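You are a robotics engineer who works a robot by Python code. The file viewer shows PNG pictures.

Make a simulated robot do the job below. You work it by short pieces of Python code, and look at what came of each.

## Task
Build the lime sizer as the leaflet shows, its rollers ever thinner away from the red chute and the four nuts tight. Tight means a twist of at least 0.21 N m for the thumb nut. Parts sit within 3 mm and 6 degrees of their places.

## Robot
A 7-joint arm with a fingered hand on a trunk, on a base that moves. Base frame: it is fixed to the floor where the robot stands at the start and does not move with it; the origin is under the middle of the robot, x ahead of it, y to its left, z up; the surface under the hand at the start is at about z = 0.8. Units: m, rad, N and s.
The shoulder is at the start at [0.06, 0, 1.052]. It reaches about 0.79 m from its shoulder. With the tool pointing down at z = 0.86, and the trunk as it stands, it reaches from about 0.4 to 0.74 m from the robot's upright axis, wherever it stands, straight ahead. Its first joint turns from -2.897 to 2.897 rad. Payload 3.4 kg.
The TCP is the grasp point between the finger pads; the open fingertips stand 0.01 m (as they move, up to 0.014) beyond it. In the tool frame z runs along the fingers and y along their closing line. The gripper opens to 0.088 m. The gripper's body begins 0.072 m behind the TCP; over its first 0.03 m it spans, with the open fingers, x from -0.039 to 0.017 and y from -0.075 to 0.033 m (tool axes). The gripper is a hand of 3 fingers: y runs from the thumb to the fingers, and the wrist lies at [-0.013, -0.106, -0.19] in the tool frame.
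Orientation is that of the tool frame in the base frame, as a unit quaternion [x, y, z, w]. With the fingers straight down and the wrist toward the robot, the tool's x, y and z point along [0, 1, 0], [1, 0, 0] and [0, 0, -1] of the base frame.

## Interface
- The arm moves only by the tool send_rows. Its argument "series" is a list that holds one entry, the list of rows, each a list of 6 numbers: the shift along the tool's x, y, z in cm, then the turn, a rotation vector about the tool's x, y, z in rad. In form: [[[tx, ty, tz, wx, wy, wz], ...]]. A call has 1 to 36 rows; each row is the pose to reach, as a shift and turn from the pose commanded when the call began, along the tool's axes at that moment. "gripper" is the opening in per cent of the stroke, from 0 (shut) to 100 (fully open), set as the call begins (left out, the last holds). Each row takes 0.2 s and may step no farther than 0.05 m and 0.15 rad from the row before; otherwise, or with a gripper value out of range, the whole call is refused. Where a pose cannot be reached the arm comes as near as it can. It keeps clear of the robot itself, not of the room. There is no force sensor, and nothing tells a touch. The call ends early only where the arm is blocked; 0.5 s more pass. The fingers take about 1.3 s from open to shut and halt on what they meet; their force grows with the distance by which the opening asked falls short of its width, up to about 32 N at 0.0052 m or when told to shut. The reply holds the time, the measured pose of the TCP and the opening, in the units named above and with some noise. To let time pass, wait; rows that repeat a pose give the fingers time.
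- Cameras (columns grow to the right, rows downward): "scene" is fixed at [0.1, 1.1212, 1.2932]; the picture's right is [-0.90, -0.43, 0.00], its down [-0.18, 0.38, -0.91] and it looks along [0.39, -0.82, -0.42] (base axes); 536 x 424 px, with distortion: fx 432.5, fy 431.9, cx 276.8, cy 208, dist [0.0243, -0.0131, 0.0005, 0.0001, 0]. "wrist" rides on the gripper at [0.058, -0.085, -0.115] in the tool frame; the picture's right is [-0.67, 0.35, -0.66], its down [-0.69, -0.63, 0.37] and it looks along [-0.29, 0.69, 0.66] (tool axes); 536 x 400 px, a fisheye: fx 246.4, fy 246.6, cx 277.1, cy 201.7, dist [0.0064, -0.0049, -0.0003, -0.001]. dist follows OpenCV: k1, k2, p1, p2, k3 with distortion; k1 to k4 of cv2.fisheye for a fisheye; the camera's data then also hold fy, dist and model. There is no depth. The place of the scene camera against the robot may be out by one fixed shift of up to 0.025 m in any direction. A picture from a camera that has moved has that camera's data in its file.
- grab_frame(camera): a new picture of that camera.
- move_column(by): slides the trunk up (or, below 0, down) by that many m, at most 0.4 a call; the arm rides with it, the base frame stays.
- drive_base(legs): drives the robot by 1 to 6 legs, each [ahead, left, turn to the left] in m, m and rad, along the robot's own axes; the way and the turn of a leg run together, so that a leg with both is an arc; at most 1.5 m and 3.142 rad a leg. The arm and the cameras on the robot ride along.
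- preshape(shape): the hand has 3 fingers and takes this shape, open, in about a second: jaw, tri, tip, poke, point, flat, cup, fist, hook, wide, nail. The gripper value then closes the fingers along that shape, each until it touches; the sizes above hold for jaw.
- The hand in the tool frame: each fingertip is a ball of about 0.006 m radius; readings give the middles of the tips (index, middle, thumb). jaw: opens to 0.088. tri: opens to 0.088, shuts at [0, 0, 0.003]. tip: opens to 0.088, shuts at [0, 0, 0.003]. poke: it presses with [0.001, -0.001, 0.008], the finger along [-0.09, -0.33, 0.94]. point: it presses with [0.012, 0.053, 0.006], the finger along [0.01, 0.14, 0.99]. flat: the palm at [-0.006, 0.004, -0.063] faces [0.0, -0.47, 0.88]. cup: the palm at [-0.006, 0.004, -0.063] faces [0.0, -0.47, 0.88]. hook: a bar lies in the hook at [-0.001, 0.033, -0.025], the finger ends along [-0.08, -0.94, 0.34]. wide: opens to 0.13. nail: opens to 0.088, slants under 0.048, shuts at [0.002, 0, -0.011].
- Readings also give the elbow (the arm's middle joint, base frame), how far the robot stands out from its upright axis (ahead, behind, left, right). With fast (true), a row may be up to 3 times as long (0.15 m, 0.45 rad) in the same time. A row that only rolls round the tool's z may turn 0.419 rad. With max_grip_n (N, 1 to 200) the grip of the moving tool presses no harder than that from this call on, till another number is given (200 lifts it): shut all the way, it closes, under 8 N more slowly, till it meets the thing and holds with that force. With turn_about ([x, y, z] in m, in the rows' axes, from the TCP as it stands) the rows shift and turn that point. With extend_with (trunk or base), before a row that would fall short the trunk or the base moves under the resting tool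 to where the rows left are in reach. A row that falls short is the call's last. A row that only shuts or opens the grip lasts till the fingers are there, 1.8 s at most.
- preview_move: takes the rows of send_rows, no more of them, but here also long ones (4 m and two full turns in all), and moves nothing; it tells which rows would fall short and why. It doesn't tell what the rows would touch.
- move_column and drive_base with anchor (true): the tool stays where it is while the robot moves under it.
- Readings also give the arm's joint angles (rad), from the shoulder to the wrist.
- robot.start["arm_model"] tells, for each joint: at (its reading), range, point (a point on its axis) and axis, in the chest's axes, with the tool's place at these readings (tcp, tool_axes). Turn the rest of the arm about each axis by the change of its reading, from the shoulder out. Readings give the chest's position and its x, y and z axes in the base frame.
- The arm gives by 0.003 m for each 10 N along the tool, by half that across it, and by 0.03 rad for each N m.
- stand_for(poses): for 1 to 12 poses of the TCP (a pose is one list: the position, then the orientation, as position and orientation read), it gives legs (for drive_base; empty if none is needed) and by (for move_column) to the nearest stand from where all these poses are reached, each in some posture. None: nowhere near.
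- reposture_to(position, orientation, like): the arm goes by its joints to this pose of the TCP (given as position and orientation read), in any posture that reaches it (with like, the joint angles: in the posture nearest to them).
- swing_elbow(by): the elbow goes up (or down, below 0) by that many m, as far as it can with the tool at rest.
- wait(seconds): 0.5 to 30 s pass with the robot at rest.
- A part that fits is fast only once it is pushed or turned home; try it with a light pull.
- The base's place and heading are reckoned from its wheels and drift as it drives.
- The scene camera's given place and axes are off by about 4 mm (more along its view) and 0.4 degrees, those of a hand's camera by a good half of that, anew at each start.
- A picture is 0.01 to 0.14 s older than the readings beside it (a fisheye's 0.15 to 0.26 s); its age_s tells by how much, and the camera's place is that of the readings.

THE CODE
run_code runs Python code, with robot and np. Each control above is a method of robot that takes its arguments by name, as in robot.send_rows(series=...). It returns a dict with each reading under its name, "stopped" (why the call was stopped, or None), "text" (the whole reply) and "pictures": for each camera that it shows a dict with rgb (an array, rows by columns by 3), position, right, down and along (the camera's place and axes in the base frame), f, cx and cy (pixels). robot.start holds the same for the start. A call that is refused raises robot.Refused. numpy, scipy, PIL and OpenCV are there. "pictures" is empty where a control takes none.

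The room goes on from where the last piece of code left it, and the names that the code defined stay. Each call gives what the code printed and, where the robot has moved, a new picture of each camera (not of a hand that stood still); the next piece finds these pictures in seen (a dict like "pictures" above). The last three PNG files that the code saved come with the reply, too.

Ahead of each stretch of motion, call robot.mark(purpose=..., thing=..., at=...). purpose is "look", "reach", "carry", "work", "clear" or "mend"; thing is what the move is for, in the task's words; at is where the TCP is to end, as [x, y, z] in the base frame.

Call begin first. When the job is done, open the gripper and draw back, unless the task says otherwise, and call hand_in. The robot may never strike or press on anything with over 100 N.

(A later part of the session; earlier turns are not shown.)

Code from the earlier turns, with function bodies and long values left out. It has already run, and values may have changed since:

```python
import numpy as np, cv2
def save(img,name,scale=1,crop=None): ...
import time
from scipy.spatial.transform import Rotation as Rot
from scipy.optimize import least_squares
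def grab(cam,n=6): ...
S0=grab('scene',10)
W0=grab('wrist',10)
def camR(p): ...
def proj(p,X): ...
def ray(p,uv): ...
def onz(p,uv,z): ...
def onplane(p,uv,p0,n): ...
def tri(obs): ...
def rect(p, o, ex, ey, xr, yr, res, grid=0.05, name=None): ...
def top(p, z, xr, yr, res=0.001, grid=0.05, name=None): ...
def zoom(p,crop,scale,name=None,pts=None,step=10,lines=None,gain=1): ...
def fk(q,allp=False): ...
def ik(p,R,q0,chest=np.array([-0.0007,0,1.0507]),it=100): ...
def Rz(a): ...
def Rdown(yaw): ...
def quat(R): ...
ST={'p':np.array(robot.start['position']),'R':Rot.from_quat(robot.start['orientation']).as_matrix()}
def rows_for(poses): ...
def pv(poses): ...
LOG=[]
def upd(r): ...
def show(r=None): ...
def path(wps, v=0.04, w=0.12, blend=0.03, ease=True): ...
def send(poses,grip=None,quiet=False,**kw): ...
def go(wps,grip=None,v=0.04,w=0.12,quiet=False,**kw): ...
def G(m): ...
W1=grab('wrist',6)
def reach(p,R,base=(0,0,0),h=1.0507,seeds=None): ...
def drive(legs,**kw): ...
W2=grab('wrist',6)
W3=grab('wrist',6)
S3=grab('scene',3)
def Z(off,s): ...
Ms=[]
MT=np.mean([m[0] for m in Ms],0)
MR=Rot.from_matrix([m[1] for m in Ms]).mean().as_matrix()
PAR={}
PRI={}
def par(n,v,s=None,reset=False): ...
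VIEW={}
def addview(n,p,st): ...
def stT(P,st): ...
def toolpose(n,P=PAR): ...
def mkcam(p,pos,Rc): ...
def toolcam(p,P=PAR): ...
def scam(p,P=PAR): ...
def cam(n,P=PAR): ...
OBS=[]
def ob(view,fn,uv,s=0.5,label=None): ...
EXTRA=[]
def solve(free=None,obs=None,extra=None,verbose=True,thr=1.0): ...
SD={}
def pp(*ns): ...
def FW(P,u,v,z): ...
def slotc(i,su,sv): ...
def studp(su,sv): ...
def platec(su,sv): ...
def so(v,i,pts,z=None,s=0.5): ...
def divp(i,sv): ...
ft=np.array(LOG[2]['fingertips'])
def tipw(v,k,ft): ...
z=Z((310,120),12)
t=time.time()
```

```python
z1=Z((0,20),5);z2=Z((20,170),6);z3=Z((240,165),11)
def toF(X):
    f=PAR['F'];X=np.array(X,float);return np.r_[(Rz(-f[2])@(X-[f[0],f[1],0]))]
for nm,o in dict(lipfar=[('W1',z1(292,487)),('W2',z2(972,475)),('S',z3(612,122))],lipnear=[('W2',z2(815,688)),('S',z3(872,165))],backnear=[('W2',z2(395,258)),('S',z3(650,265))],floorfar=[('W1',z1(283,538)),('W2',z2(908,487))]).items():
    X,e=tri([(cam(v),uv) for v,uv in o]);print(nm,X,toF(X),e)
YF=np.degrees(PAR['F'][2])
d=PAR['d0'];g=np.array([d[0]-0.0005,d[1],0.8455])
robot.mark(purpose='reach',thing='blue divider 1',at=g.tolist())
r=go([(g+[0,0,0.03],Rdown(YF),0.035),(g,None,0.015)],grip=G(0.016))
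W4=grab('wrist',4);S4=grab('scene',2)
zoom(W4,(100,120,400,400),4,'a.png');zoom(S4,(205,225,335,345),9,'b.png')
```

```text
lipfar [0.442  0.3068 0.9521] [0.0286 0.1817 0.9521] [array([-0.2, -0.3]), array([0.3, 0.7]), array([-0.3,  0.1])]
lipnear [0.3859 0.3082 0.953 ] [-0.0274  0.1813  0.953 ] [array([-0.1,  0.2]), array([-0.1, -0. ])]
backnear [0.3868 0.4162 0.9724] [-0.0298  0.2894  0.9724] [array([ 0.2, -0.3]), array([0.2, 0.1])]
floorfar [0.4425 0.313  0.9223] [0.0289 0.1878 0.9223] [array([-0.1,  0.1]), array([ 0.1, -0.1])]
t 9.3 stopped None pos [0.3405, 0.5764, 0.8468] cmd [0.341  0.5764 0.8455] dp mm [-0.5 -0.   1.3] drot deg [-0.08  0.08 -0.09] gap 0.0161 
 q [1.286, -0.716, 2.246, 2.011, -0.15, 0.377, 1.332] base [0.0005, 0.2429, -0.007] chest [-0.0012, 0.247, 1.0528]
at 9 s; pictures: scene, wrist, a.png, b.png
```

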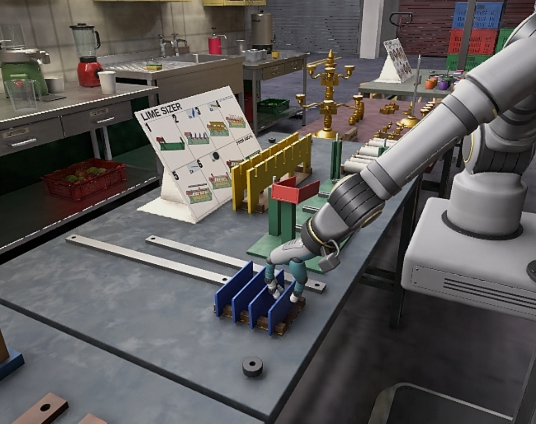

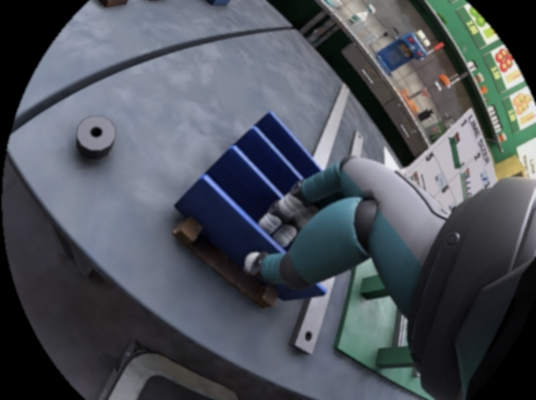

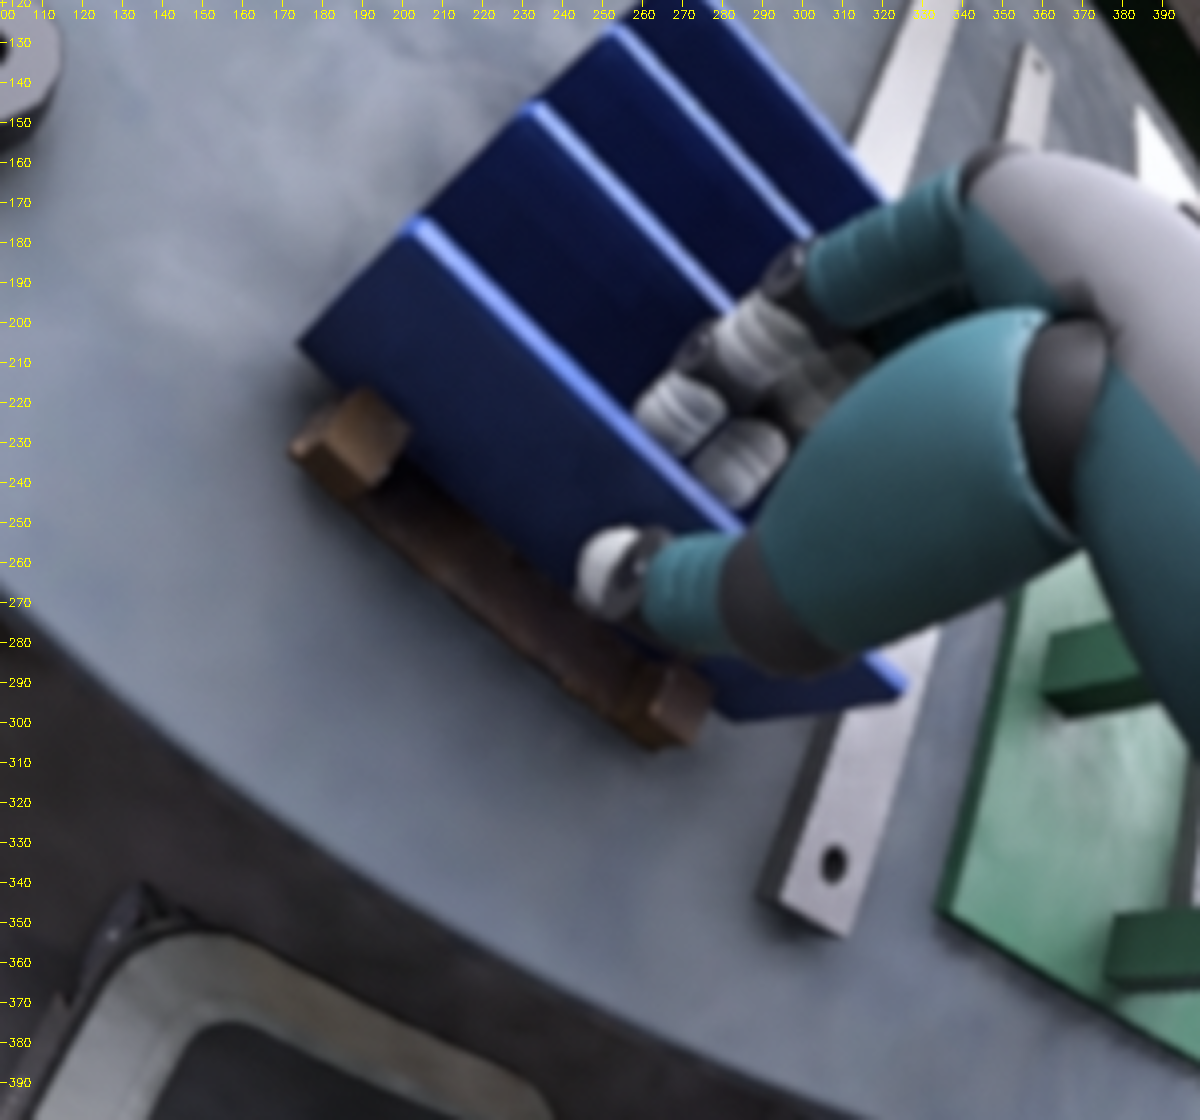

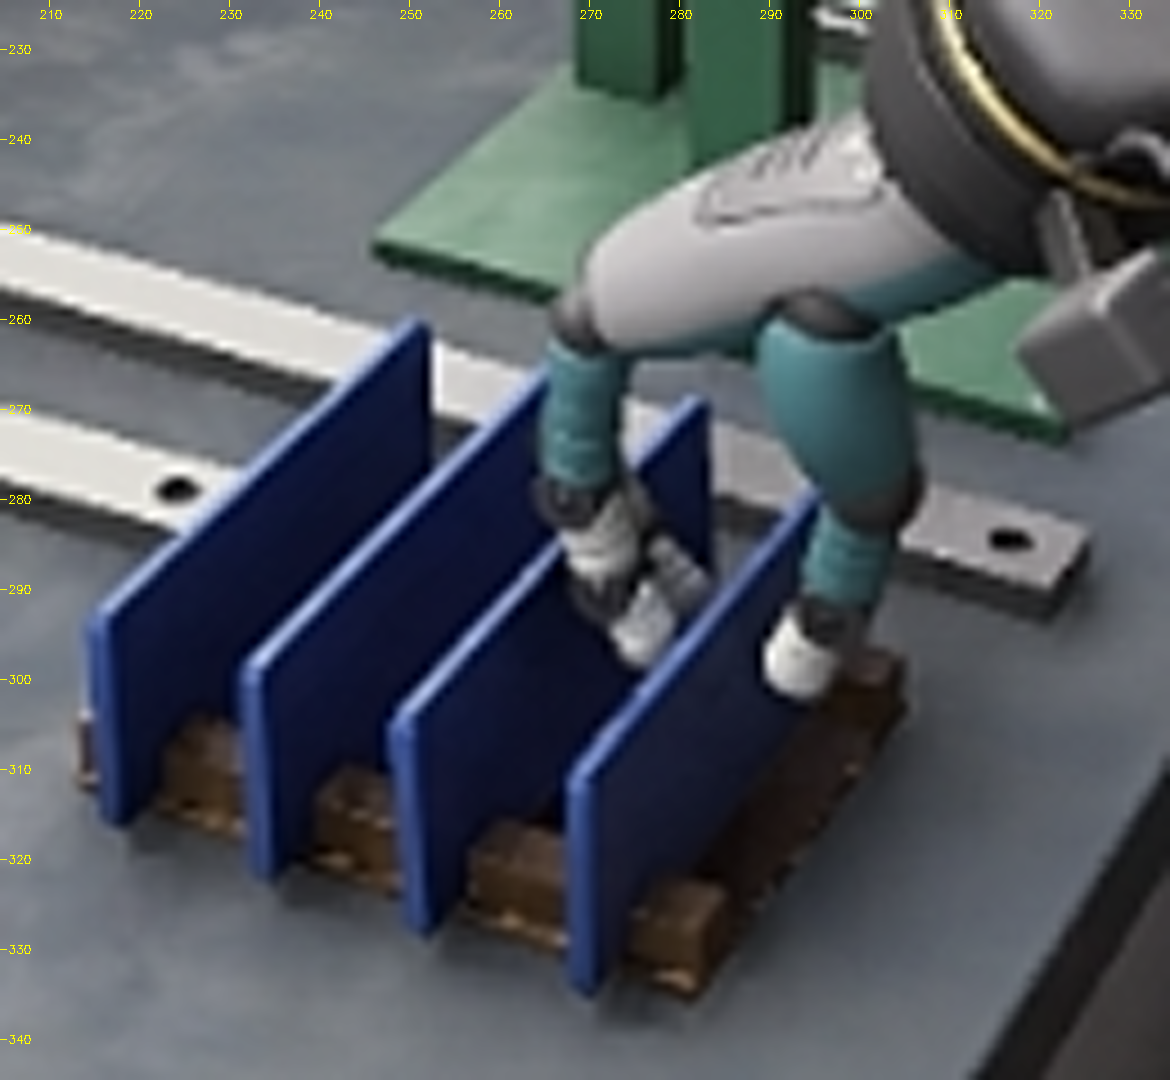

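```python
def hold(grip,n=1,**kw): return send([(ST['p'],ST['R'])]*n,grip,**kw)
addview('W4',W4,1)
z=Z((100,120),4)
ob('W4','bA1',z(833,865),.2);ob('W4','bA2',z(1039,66),.4);ob('W4',platec(-1,1),z(949,909),.5,'pl-+')
ob('W4',divp(0,1),z(414,221),.6,'div0+');ob('W4',divp(0,-1),z(904,689),.6,'div0-');ob('W4',divp(2,1),z(614,28),.6,'div2+')
def blob(p,uv,r=5,dark=True):
    g=p['rgb'].astype(float).mean(2);u,v=uv
    for it in range(4):
        x0,y0=int(round(u))-r,int(round(v))-r;w=g[y0:y0+2*r+1,x0:x0+2*r+1];yy,xx=np.mgrid[y0:y0+2*r+1,x0:x0+2*r+1]
        m=np.hypot(xx-u,yy-v)<=r
        if not dark:w=-w
        lo=w[m].min();hi=np.percentile(w[m],75);a=np.clip((lo+0.65*(hi-lo))-w,0,None)*m
        u,v=(a*xx).sum()/a.sum(),(a*yy).sum()/a.sum()
    return np.array([u,v])
print(blob(W4,(96,132),8));ob('W4','n1',blob(W4,(96,132),8),.3)
solve();pp('he','sc','F','slot','slotv','stud','d0','d1','d2','d3','div')
r=hold(0,max_grip_n=25);print(r['fingertips'])
W5=grab('wrist',4);S5=grab('scene',2)
zoom(W5,(160,150,340,320),7,'a.png');zoom(S5,(205,225,335,345),9,'b.png')
```

```text
[ 95.9534 131.7384]
rms 0.4308087683712315
   W3 stud-+ [406.2 364.2] [0.6 0.8]
   tool tip0 [269.2 223.2] [-1.8 -0.4]
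   tool tip1 [282.4 237.2] [-1.9 -2.4]
   tool tip2 [251.6 264. ] [0.  3.1]
   S tip0 [265.4 244.2] [ 0.7 -1.1]
he [ 0.0009 -0.0031 -0.0025  0.0033 -0.0054  0.0004] +- [0.0009 0.0009 0.0011 0.0017 0.0017 0.0021]
sc [-0.0088  0.0074 -0.0003  0.0054 -0.0012 -0.0001] +- [0.0019 0.0021 0.0022 0.0017 0.0021 0.0023]
F [ 0.4079  0.1251 -0.0294] +- [0.0013 0.0013 0.0023]
slot [0.0645 0.0081 0.8181] +- [0.0002 0.0002 0.0014]
slotv [ 0.1611  0.0533 -0.0541 -0.1621] +- [0.0006 0.0004 0.0005 0.0007]
stud [0.0702 0.2027 0.9504] +- [0.0003 0.0005 0.0012]
d0 [ 0.3415  0.576  -0.0298] +- [0.0009 0.001  0.0046]
d1 [ 0.3757  0.5751 -0.0301] +- [0.001  0.0011 0.0071]
d2 [ 0.4093  0.5738 -0.0326] +- [0.0011 0.0011 0.0083]
d3 [ 0.4433  0.5728 -0.0271] +- [0.0011 0.0012 0.009 ]
div [0.0594 0.8513] +- [0.0003 0.0012]
t 11.1 stopped None pos [0.3418, 0.5763, 0.8464] cmd [0.341  0.5764 0.8455] dp mm [ 0.8 -0.1  0.9] drot deg [-0.08  0.08 -0.09] gap 0.0 
 q [1.285, -0.717, 2.244, 2.007, -0.15, 0.379, 1.332] base [0.0005, 0.2429, -0.007] chest [-0.001, 0.247, 1.0528]
[[0.0048, 0.0031, 0.0031], [-0.0088, 0.005, 0.0033], [-0.0007, -0.0071, 0.0017]]
at 11 s; pictures: scene, wrist, a.png, b.png
```

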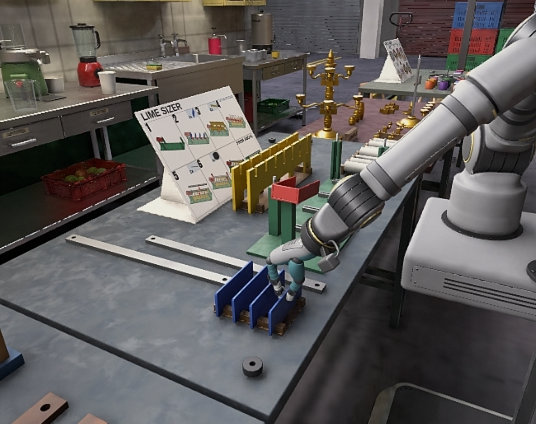

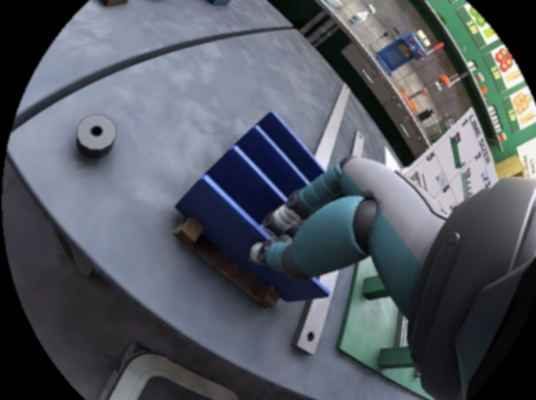

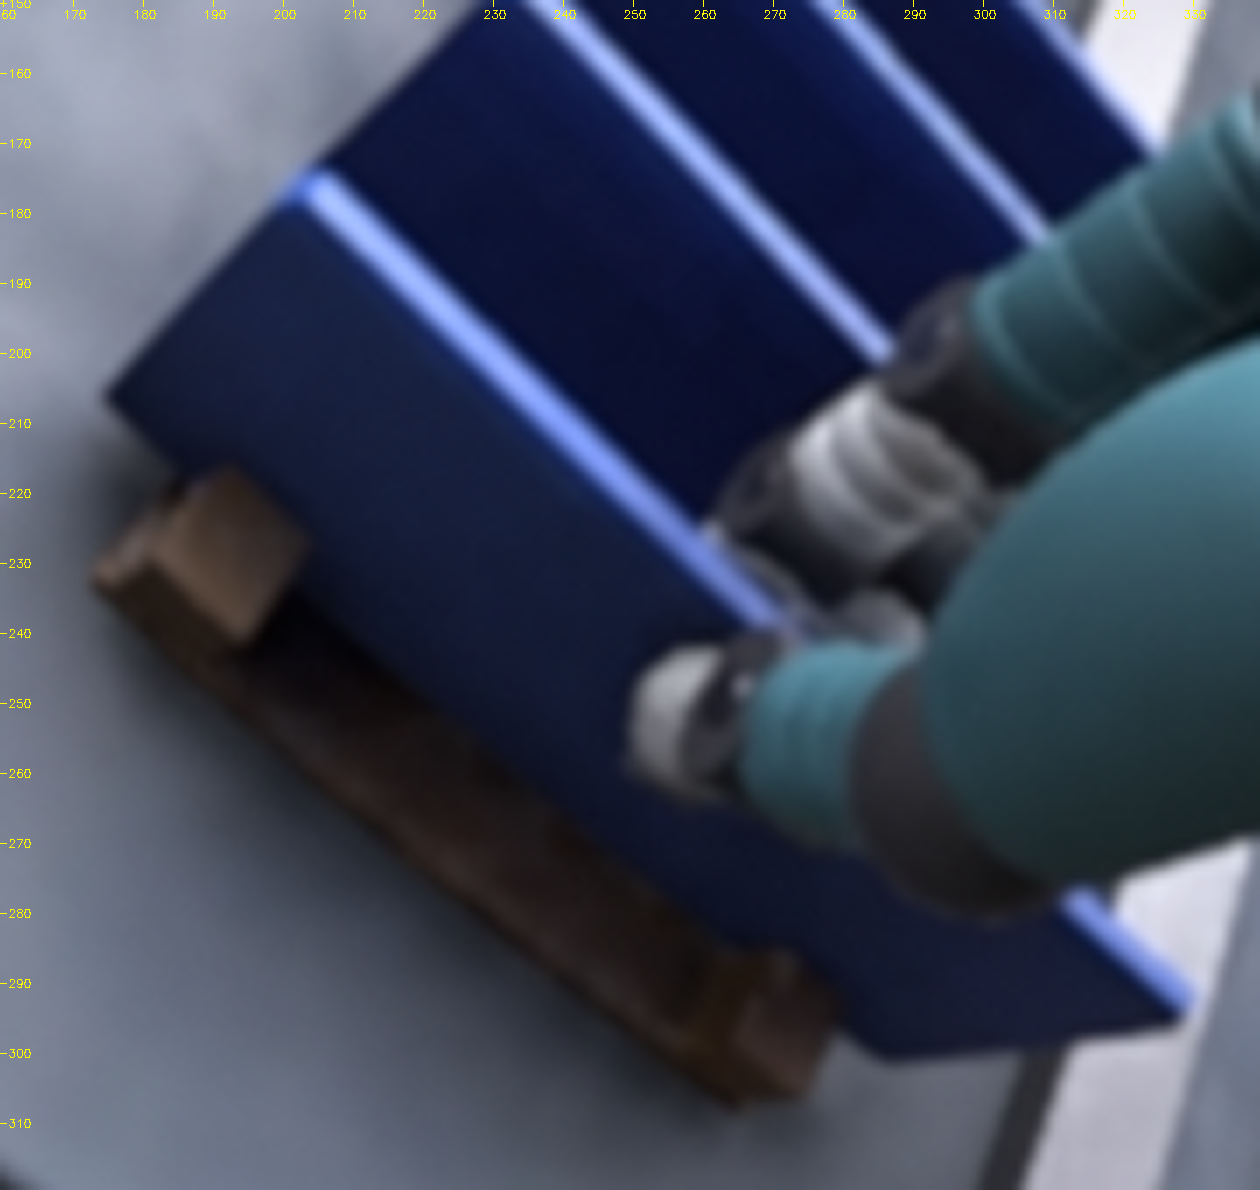

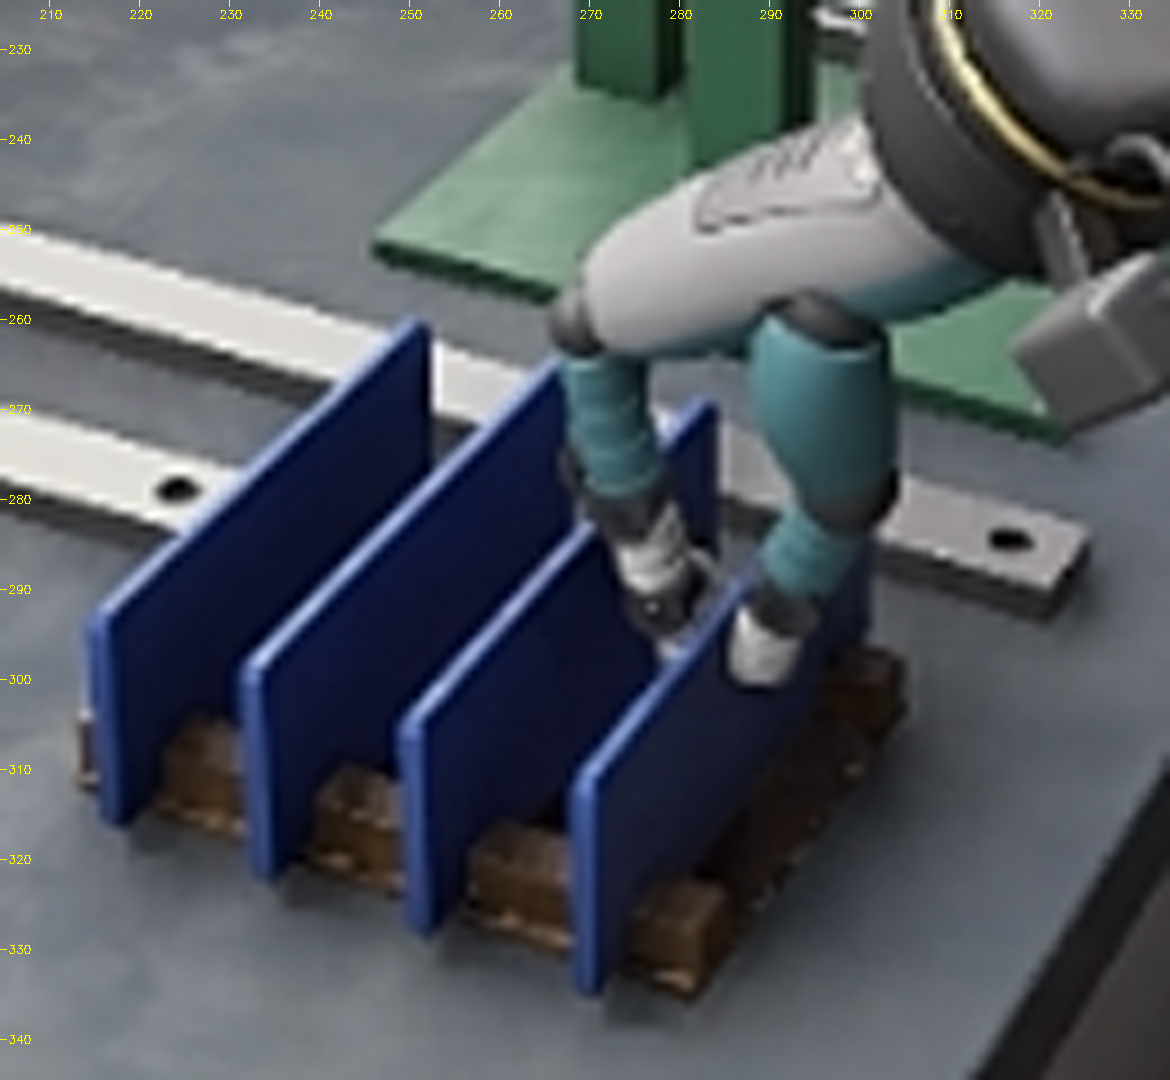

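```python
def slotP(i,z): return FW(PAR,0,PAR['slotv'][i-1],z)
def carry(i,yaw,zend=0.885):
    s=slotP(i,0);p=ST['p']
    return [(p+[0,0,0.035],None,0.018),([p[0]+0.005,p[1]-0.015,1.0],Rdown(YF+np.sign(yaw)*8),.045),([0.38,0.47,1.05],Rdown(YF+yaw*0.3),.045),([s[0],s[1]+0.05,1.04],Rdown(YF+yaw*0.9),.045),([s[0],s[1],0.97],Rdown(YF+yaw),.045),([s[0],s[1],zend],Rdown(YF+yaw),.035)]
for i,y in((4,-90),(3,-90),(3,90),(2,90)):
    ps=path(carry(i,y),w=0.14);print(i,y,len(ps),pv(ps))
```

```text
4 -90 23 every row is in reach
fingertips at the last pose, as now bent (base frame): [[0.408, -0.041, 0.881], [0.394, -0.042, 0.882], [0.403, -0.03, 0.883]]
3 -90 21 every row is in reach
fingertips at the last pose, as now bent (base frame): [[0.411, 0.067, 0.881], [0.397, 0.066, 0.882], [0.406, 0.078, 0.883]]
3 90 21 every row is in reach
fingertips at the last pose, as now bent (base frame): [[0.401, 0.075, 0.881], [0.415, 0.076, 0.882], [0.406, 0.064, 0.883]]
2 90 20 every row is in reach
fingertips at the last pose, as now bent (base frame): [[0.405, 0.183, 0.882], [0.419, 0.183, 0.883], [0.409, 0.171, 0.884]]
at 11 s; pictures: scene, wrist
```

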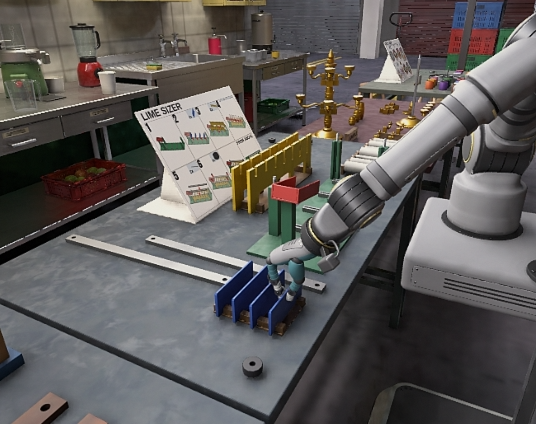

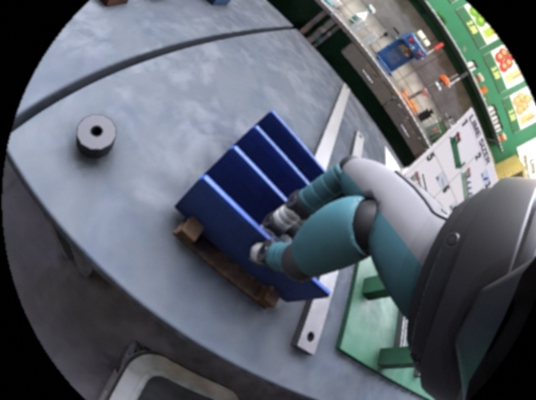

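```python
robot.mark(purpose='carry',thing='blue divider 1',at=slotP(2,0.85).tolist())
r=go([(ST['p']+[0,0,0.03],None,0.015),(ST['p']+[0,0,0.075],None,0.04)]);print(r['fingertips'])
W6=grab('wrist',4);S6=grab('scene',2)
zoom(W6,(160,150,340,320),7,'a.png');zoom(S6,(215,190,345,345),8,'b.png')
```

```text
t 12.7 stopped None pos [0.3428, 0.5759, 0.9221] cmd [0.341  0.5764 0.9205] dp mm [ 1.8 -0.5  1.6] drot deg [-0.08  0.08  0.07] gap 0.0 
 q [1.187, -0.511, 2.119, 1.986, -0.248, 0.564, 1.281] base [0.0005, 0.2429, -0.007] chest [-0.0012, 0.2469, 1.0527]
[[0.0048, 0.0031, 0.0031], [-0.0088, 0.005, 0.0033], [-0.0007, -0.0071, 0.0017]]
at 13 s; pictures: scene, wrist, a.png, b.png
```

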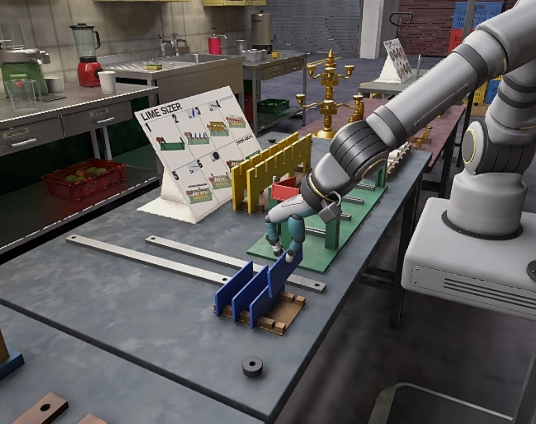

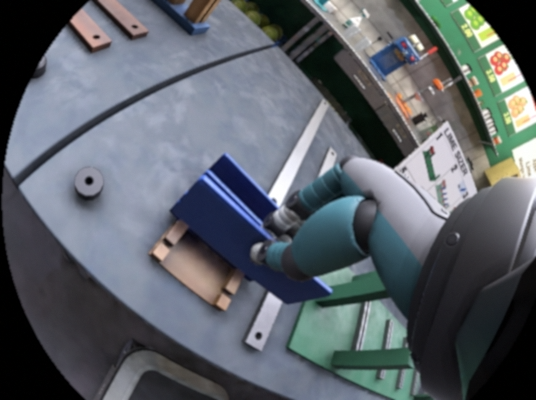

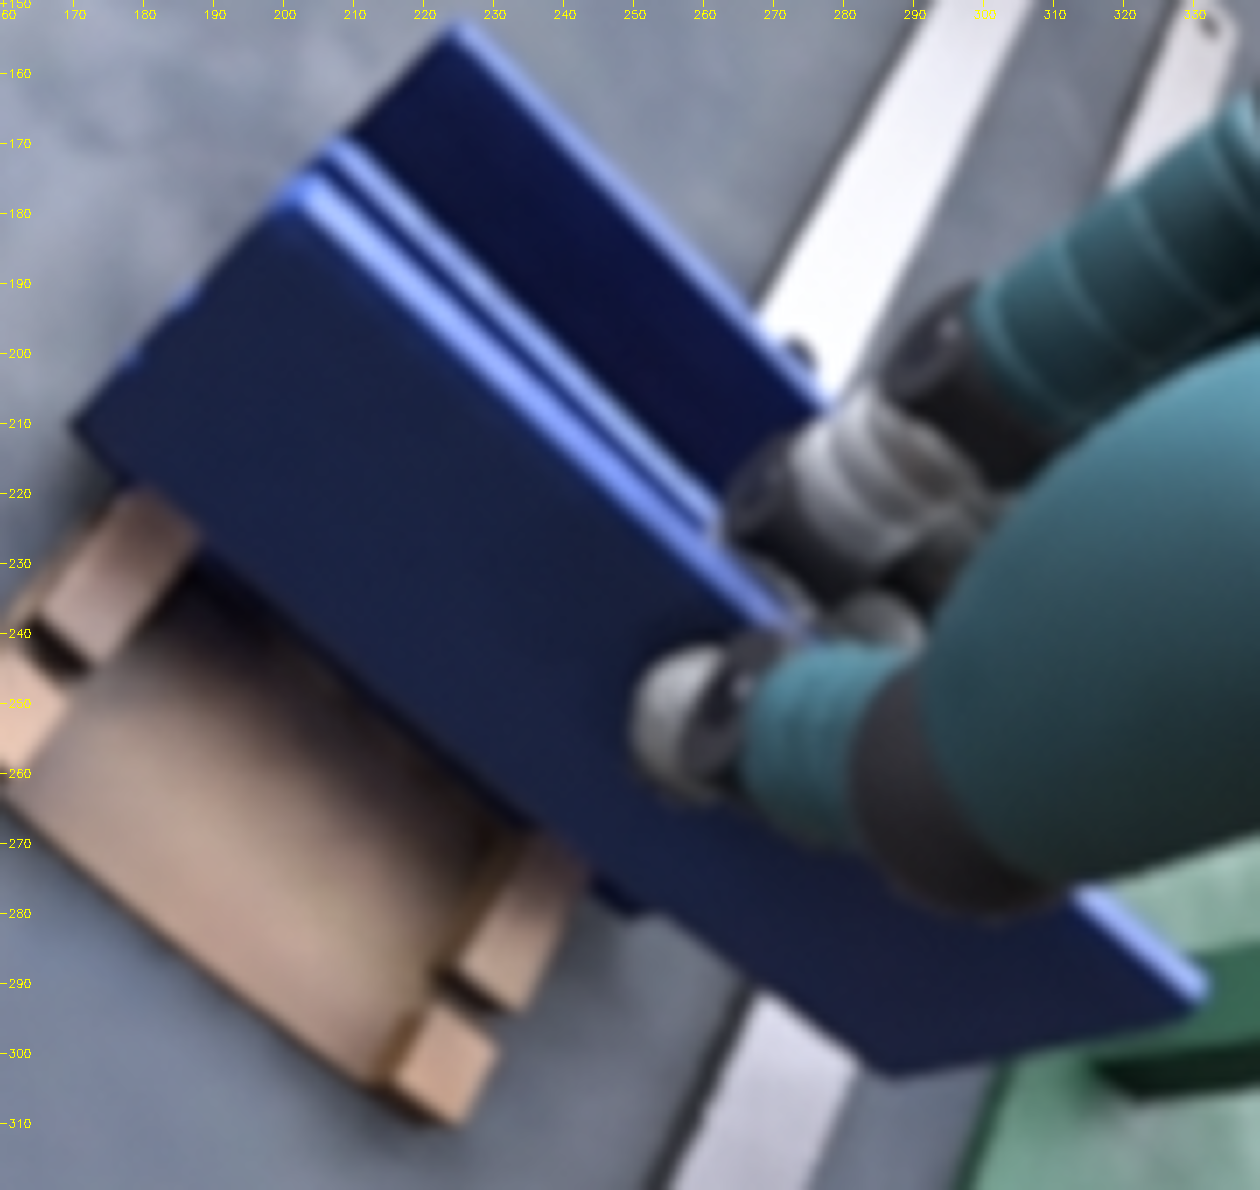

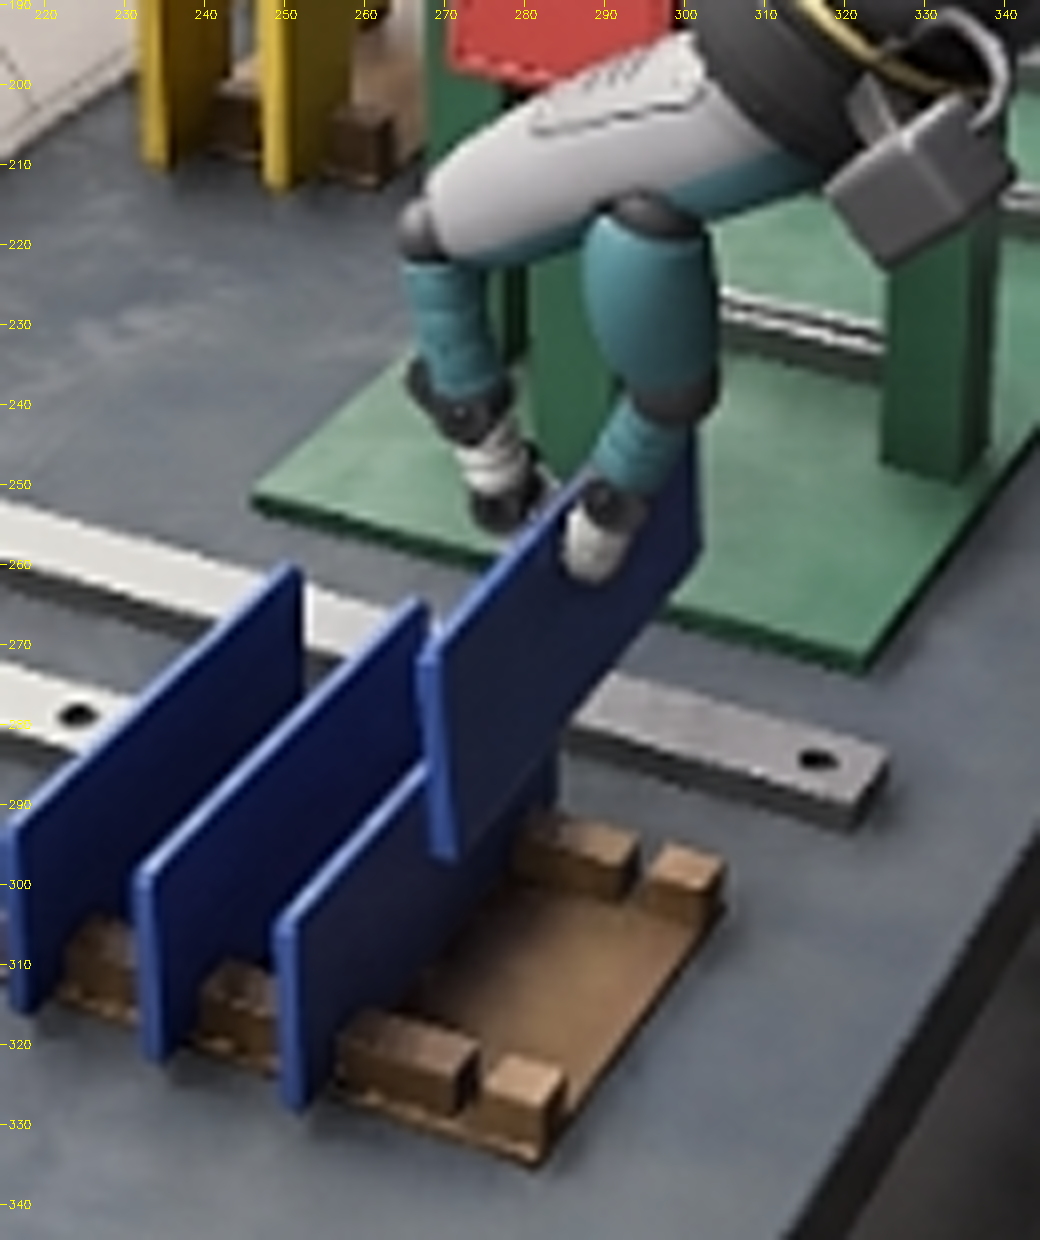

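```python
from scipy.ndimage import map_coordinates, gaussian_filter1d
def getcam(v,P=PAR):
    return toolcam(W0,P) if v=='tool' else cam(v,P)
def solve(free=None,obs=None,extra=None,verbose=True,thr=1.0,nfev=20):
    obs=OBS if obs is None else obs;extra=EXTRA if extra is None else extra
    free=list(PAR) if free is None else free
    ix=np.cumsum([0]+[len(PAR[n]) for n in free])
    def un(x):
        P=dict(PAR)
        for i,n in enumerate(free):P[n]=x[ix[i]:ix[i+1]]
        return P
    byv={}
    for o in obs: byv.setdefault(o[0],[]).append(o)
    def res(x,raw=False):
        P=un(x);out=[];rw=[]
        for v,os in byv.items():
            Xs=[np.atleast_2d(o[1](P)) for o in os];U=proj(getcam(v,P),np.vstack(Xs));k=0
            for o,X in zip(os,Xs):
                d=U[k:k+len(X)]-o[2];k+=len(X)
                d=(d*o[5]).sum(1) if len(o)>5 else d.ravel()
                out.append(d/o[3]);rw.append((o,d))
        if raw:return rw
        e=np.concatenate(out) if out else np.zeros(0);out=[np.sign(e)*np.sqrt(2*(np.sqrt(1+e*e)-1)) if False else e/(1+e*e/4)**0.25]
        for f in extra: out.append(np.ravel(f(P)))
        for n in free: out.append((P[n]-PRI[n][0])/PRI[n][1])
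        return np.concatenate(out)
    x0=np.concatenate([PAR[n] for n in free])
    s=least_squares(res,x0,x_scale=1e-3,method='trf',max_nfev=nfev)
    PAR.update({k:v.copy() for k,v in un(s.x).items()})
    sd=np.sqrt(np.diag(np.linalg.pinv(s.jac.T@s.jac)));SD.update({n:sd[ix[i]:ix[i+1]] for i,n in enumerate(free)})
    rw=res(s.x,True)
    if verbose and rw:
        print('rms',np.sqrt(np.mean(np.concatenate([d for o,d in rw])**2)).round(3))
        for o,d in rw:
            if len(o)>5:
                if abs(np.median(d))>thr*0.6:print('   edge',o[0],o[4],len(d),np.median(d).round(2),d.std().round(2))
            elif np.linalg.norm(d)>thr:print('  ',o[0],o[4],np.round(o[2],1),np.round(d,1))
def edge(v,curve,ts,search=3,sig=0.5,label='',img=None,mode='edge',mask=None,ming=4,chan=None,width=0):
    # curve(P,ts)->(N,3); mode: edge / bright / dark (line centre) / up / down (signed on chan)
    c=getcam(v);img=(VIEW[v]['p']['rgb'] if img is None else img).astype(float);ts=np.array(ts,float)
    U=proj(c,curve(PAR,ts));T=proj(c,curve(PAR,ts+1e-3))-U;T/=np.linalg.norm(T,axis=1)[:,None];N=np.c_[-T[:,1],T[:,0]]
    ss=np.arange(-search-2-width,search+2.01+width,0.25);keep=[];UV=[]
    for i in range(len(ts)):
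        if not(3<U[i,0]<img.shape[1]-4 and 3<U[i,1]<img.shape[0]-4):continue
        if v!='S' and img.shape[0]==400 and np.hypot(U[i,0]-277,U[i,1]-201.7)>268:continue
        if mask is not None and mask[int(U[i,1]),int(U[i,0])]:continue
        Q=U[i]+ss[:,None,None]*N[i]+np.array([-1,0,1])[None,:,None]*T[i]
        pr=np.stack([map_coordinates(img[...,k],[Q[...,1],Q[...,0]],order=1).mean(1) for k in range(3)],1)
        if chan is not None:pr=(pr@np.array(chan,float))[:,None]
        if mode in('edge','up','down'):
            g=gaussian_filter1d(pr,2.5,axis=0,order=1)*4
            sc=np.linalg.norm(g,axis=1) if mode=='edge' else (g.mean(1) if mode=='up' else -g.mean(1))
        else:
            sg=max(4,width*4/2);g=gaussian_filter1d(pr.mean(1),sg,order=2)*sg*sg;sc=g if mode=='dark' else -g
        ok=np.abs(ss)<=search;k=np.argmax(np.where(ok,sc,-1e9))
        if sc[k]<ming or abs(ss[k])>=search-0.1:continue
        a,b,cc=sc[k-1:k+2];off=ss[k]+0.25*0.5*(a-cc)/(a-2*b+cc)
        keep.append(i);UV.append(U[i]+off*N[i])
    if not keep:return []
    tk=ts[keep];return [(v,lambda P:curve(P,tk),np.array(UV),sig*max(1,np.sqrt(len(keep)/4)),label,N[keep])]
def seg(fa,fb): return lambda P,t:fa(P)[None]+np.asarray(t)[:,None]*(fb(P)-fa(P))[None]
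def boxW(P,n,view=None):
    x=P[n];t,R=x[:3],Rot.from_rotvec(x[3:]).as_matrix()
    if view is not None:
        t0,R0=toolpose(view,P);return t0+R0@t,R0@R
    return t,R
# held plate: origin = middle of top edge; axes x length, y thickness, z down
def hp(n,dim,sx,sy,sz,view=None):
    def f(P):
        t,R=boxW(P,n,view);d=P[dim];return t+R@np.array([sx*d[0]/2,sy*d[1]/2,sz*d[2]])
    return f
def polymask(polys,shape=(400,536)):
    m=np.zeros(shape,np.uint8)
    for p in polys:cv2.fillPoly(m,[np.array(p,np.int32)],1)
    return m>0
HM=polymask([[(245,262),(246,240),(256,222),(280,200),(296,180),(340,150),(400,150),(460,185),(536,170),(536,400),(405,400),(400,320),(365,262),(316,281),(300,287),(275,275),(255,270)]])
def drawbox(v,n,dim,view=None):
    c=getcam(v);L=[]
    for a,b in [((-1,s,z),(1,s,z)) for s in(-1,1) for z in(0,1)]+[((x,s,0),(x,s,1)) for s in(-1,1) for x in(-1,1)]+[((x,-1,z),(x,1,z)) for z in(0,1) for x in(-1,1)]:
        L.append(proj(c,seg(hp(n,dim,*a,view),hp(n,dim,*b,view))(PAR,np.linspace(0,1,20))))
    return L
par('dd',[0.119,0.005,0.048],[.003,.001,.003])
# rack pose of divider 0 as a box (for its size)
R0=Rdown(YF);par('d0b',np.r_[0.3415,0.576,0.8513,Rot.from_matrix(R0).as_rotvec()],[.01]*3+[.1]*3)
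def plate_edges(v,n,dim,view=None,img=None,mask=HM,search=3,sy=-1,sig=0.4,top=True):
    E=[];h=lambda *a:hp(n,dim,*a,view)
    if top:E+=edge(v,seg(h(-1,0,0),h(1,0,0)),np.linspace(.04,.96,24),search,sig,'top',img,'bright',mask,width=4)
    E+=edge(v,seg(h(-1,sy,1),h(1,sy,1)),np.linspace(.04,.96,24),search,sig,'bot',img,'edge',mask,ming=8)
    E+=edge(v,seg(h(1,sy,0),h(1,sy,1)),np.linspace(.15,.92,8),search,sig,'end+',img,'edge',mask,ming=8)
    E+=edge(v,seg(h(-1,sy,0),h(-1,sy,1)),np.linspace(.15,.92,8),search,sig,'end-',img,'edge',mask,ming=8)
    return E
z=Z((100,120),4)
ob('W4',hp('d0b','dd',1,-1,1),z(297,343),.7,'d0 b+');ob('W4',hp('d0b','dd',-1,-1,1),z(736,722),.7,'d0 b-')
ob('W4',hp('d0b','dd',1,0,0),z(413,220),.7,'d0 t+');ob('W4',hp('d0b','dd',-1,0,0),z(905,689),.7,'d0 t-')
z=Z((140,170),5)
ob('W3',hp('d0b','dd',1,-1,1),z(78,436),.7,'d0 b+');ob('W3',hp('d0b','dd',-1,-1,1),z(470,745),.7,'d0 b-');ob('W3',hp('d0b','dd',1,0,0),z(138,384),.7,'d0 t+');ob('W3',hp('d0b','dd',-1,0,0),z(581,737),.7,'d0 t-')
z=Z((205,205),9)
ob('S',hp('d0b','dd',1,0,1),z(585,1178),.5,'d0 b+');ob('S',hp('d0b','dd',1,0,0),z(580,958),.5);ob('S',hp('d0b','dd',-1,0,0),z(856,620),.5)
addview('W6',W6,1);addview('S6',S6,1)
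ob('W6','n1',blob(W6,(89,180),6),.3);ob('W6','bA1',blob(W6,(259,336),6),.2)
par('h1',[0,-0.001,-0.005,0,0,0],[.003,.003,.003,.2,.1,.2])
z=Z((160,150),7)
ob('tool',hp('h1','dd',1,-1,1),z(69,427),.7,'b+');ob('tool',hp('h1','dd',-1,-1,1),z(893,1079),.7,'b-');ob('tool',hp('h1','dd',1,0,0),z(300,186),.7,'t+');ob('tool',hp('h1','dd',-1,0,0),z(1207,994),.7,'t-')
z=Z((215,190),8)
ob('S',hp('h1','dd',1,0,1,'W6'),z(445,860),.5,'h b+');ob('S',hp('h1','dd',1,0,0,'W6'),z(430,653),.5,'h t+');ob('S',hp('h1','dd',-1,-1,1,'W6'),z(704,551),.5,'h b-')
solve(thr=1)
E=plate_edges('tool','h1','dd',img=W6['rgb'])+plate_edges('W4','d0b','dd')+plate_edges('W3','d0b','dd',mask=None)
OBS+=E;solve();pp('he','dd','h1','d0b','F','slot','slotv')
print(np.degrees(PAR['h1'][3:]))
zoom(W6,(160,150,340,320),7,'a.png',lines=drawbox('tool','h1','dd'));zoom(S6,(245,220,325,310),12,'b.png',lines=drawbox('S','h1','dd','W6'))
```

```text
rms 0.435
   W3 stud-+ [406.2 364.2] [0.6 0.9]
   tool tip0 [269.2 223.2] [-1.8 -0.4]
   tool tip1 [282.4 237.2] [-1.9 -2.4]
   tool tip2 [251.6 264. ] [0.2 3.1]
   tool b+ [169.4 210.6] [1.5 0.1]
   S tip0 [265.4 244.2] [ 0.8 -1.2]
   S d0 b+ [269.6 335.4] [-0.8 -1. ]
   W4 d0 t- [325.9 291.9] [1.  0.2]
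rms 0.485
   W3 stud-+ [406.2 364.2] [0.5 0.9]
   W3 d0 b+ [155.2 256.8] [-1.2  0.3]
   tool tip0 [269.2 223.2] [-1.7 -0.4]
   tool tip1 [282.4 237.2] [-1.8 -2.4]
   tool tip2 [251.6 264. ] [0.2 3.2]
   tool t+ [202.4 176.1] [-1.  -1.2]
   S tip0 [265.4 244.2] [ 0.7 -1.2]
   S d0 b+ [269.6 335.4] [-0.6 -1.2]
   W4 div0- [325.6 291.9] [ 1.  -0.1]
   W4 d0 t- [325.9 291.9] [ 2.  -0.1]
he [ 0.0009 -0.0029 -0.0021  0.0033 -0.0058  0.0008] +- [0.0008 0.0009 0.001  0.0017 0.0016 0.0021]
dd [0.1205 0.0051 0.0469] +- [0.0007 0.0006 0.0006]
h1 [-0.0013  0.0003 -0.0072  0.068  -0.0146 -0.0216] +- [0.0009 0.0009 0.001  0.0099 0.0061 0.0051]
d0b [ 0.3423  0.5753  0.8512  2.2491  2.1955 -0.0023] +- [0.0009 0.001  0.0011 0.0057 0.0088 0.0099]
F [ 0.4082  0.125  -0.0296] +- [0.0012 0.0012 0.0023]
slot [0.0644 0.0081 0.8179] +- [0.0002 0.0002 0.0013]
slotv [ 0.161   0.0532 -0.0542 -0.162 ] +- [0.0006 0.0005 0.0005 0.0007]
[ 3.8935 -0.8388 -1.2382]
at 13 s; pictures: a.png, b.png
```

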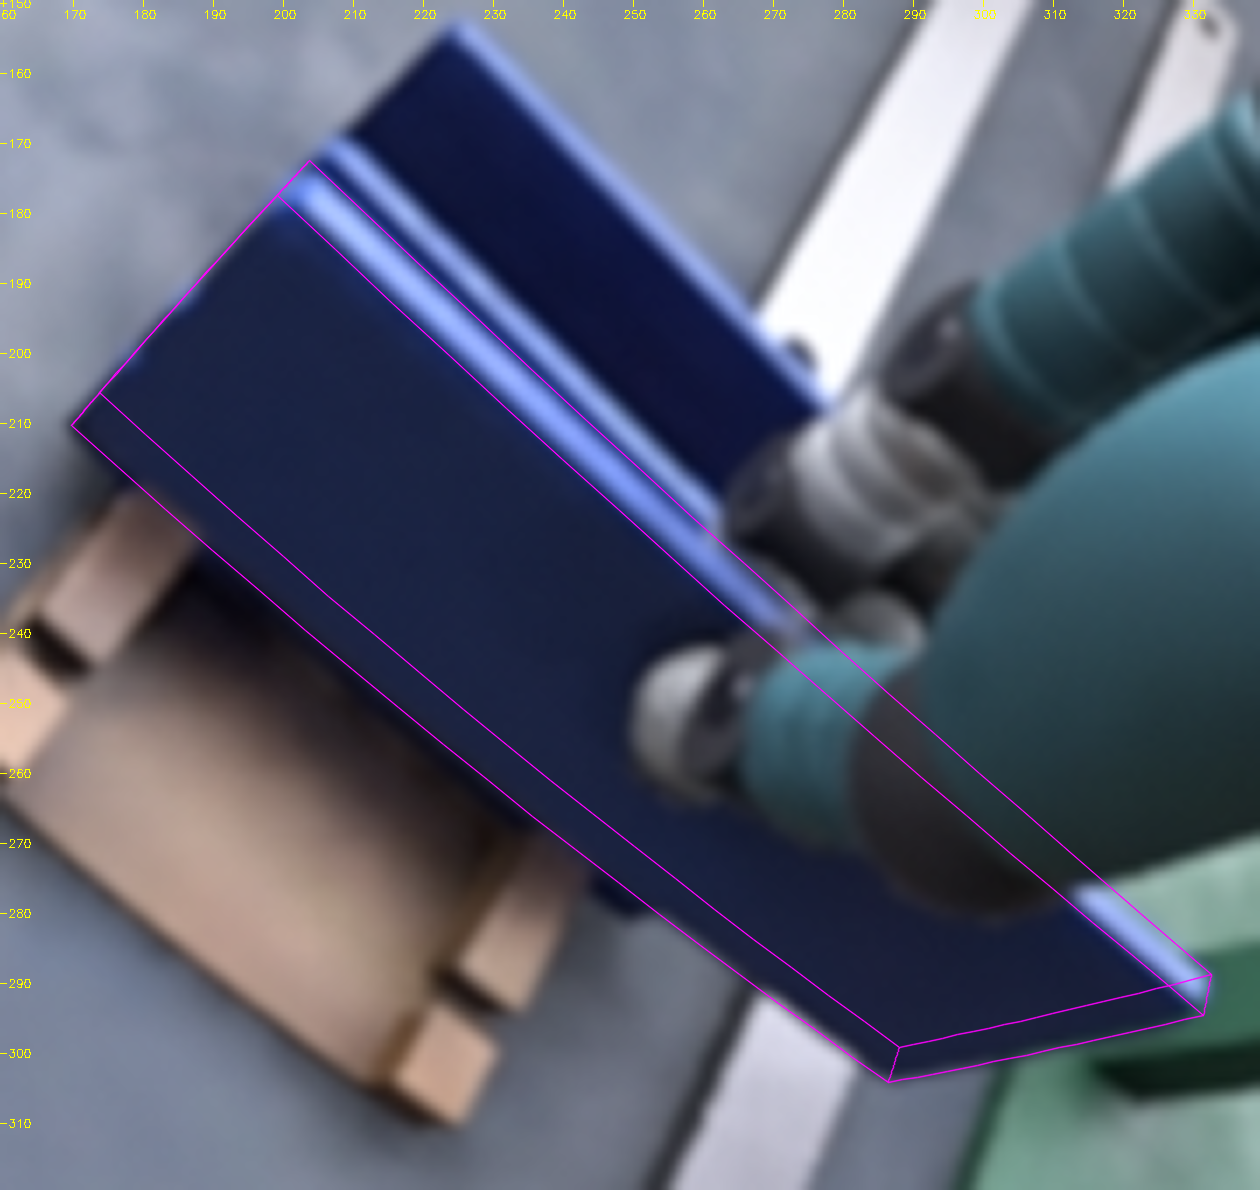

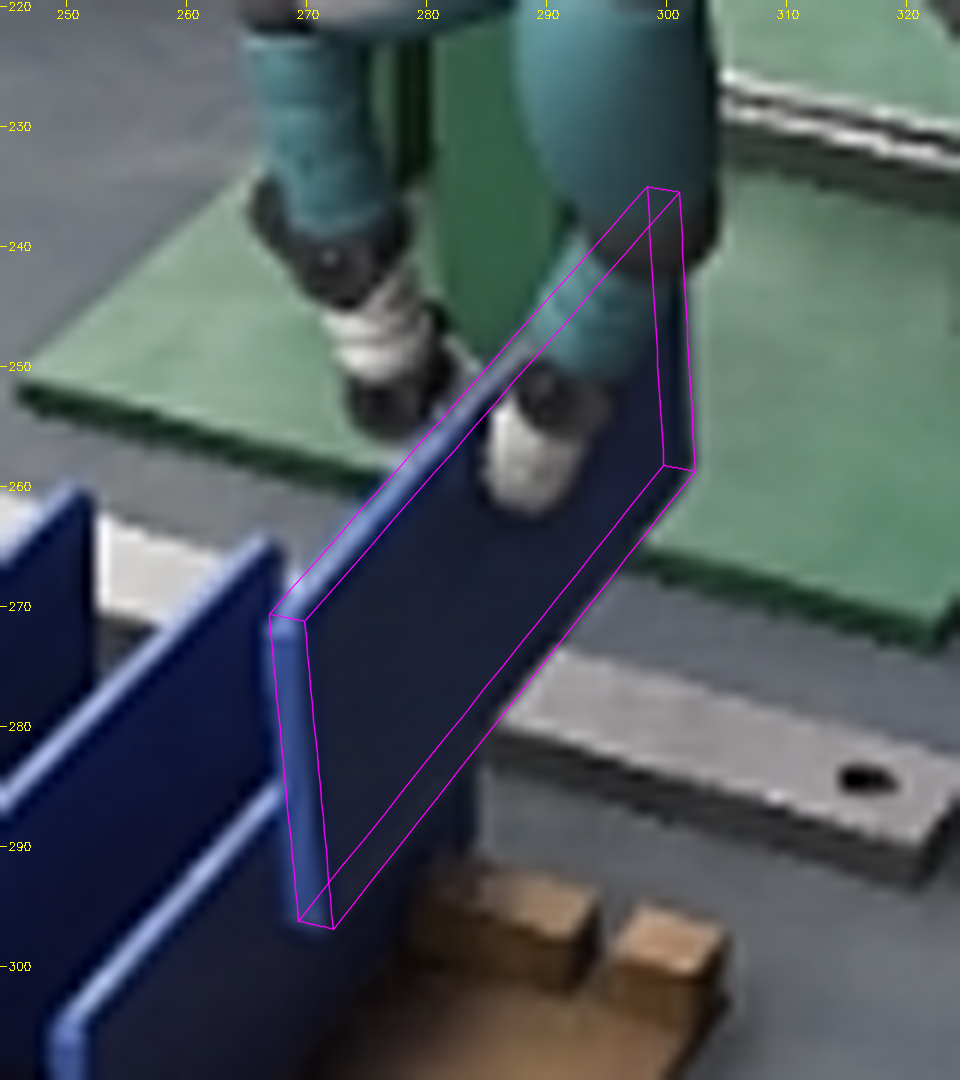

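```python
def tool_for(n,t,R):
    # tool pose that puts held body n at (t,R)
    th,Rh=boxW(PAR,n);Rt=R@Rh.T;return np.array(t)-Rt@th,Rt
def sync(k=0.5):
    ST['p']=ST['p']+k*(ST['mp']-ST['p'])
YF=np.degrees(PAR['F'][2])
def div_at(n,i,zb,yaw,off=(0,0)):
    return tool_for(n,FW(PAR,off[0],PAR['slotv'][i-1]+off[1],zb+PAR['dd'][2]),Rdown(np.degrees(PAR['F'][2])+yaw))
sync(0.6)
p,R=div_at('h1',2,0.832,90)
wp=[([0.345,0.56,1.0],Rdown(YF+10),.045),([0.38,0.47,1.05],Rdown(YF+35),.045),([p[0],p[1]+0.07,1.04],Rdown(YF+80),.045),([p[0],p[1],0.97],R,.045),(p,R,.035)]
ps=path(wp,w=0.14);print(pv(ps))
r=send(ps)
W7=grab('wrist',4);S7=grab('scene',3)
zoom(W7,(130,130,360,340),6,'a.png');zoom(S7,(280,150,380,240),12,'b.png')
```

```text
every row is in reach
fingertips at the last pose, as now bent (base frame): [[0.402, 0.183, 0.868], [0.416, 0.184, 0.869], [0.407, 0.172, 0.869]]
t 16.6 stopped None pos [0.4051, 0.1787, 0.8713] cmd [0.4083 0.1785 0.8717] dp mm [-3.2  0.2 -0.4] drot deg [-0.12  0.02  0.18] gap 0.0 
 q [1.491, 1.751, 1.677, 1.848, -1.051, 1.454, -1.169] base [0.0005, 0.2429, -0.007] chest [0.0002, 0.2435, 1.0537]
at 17 s; pictures: scene, wrist, a.png, b.png
```

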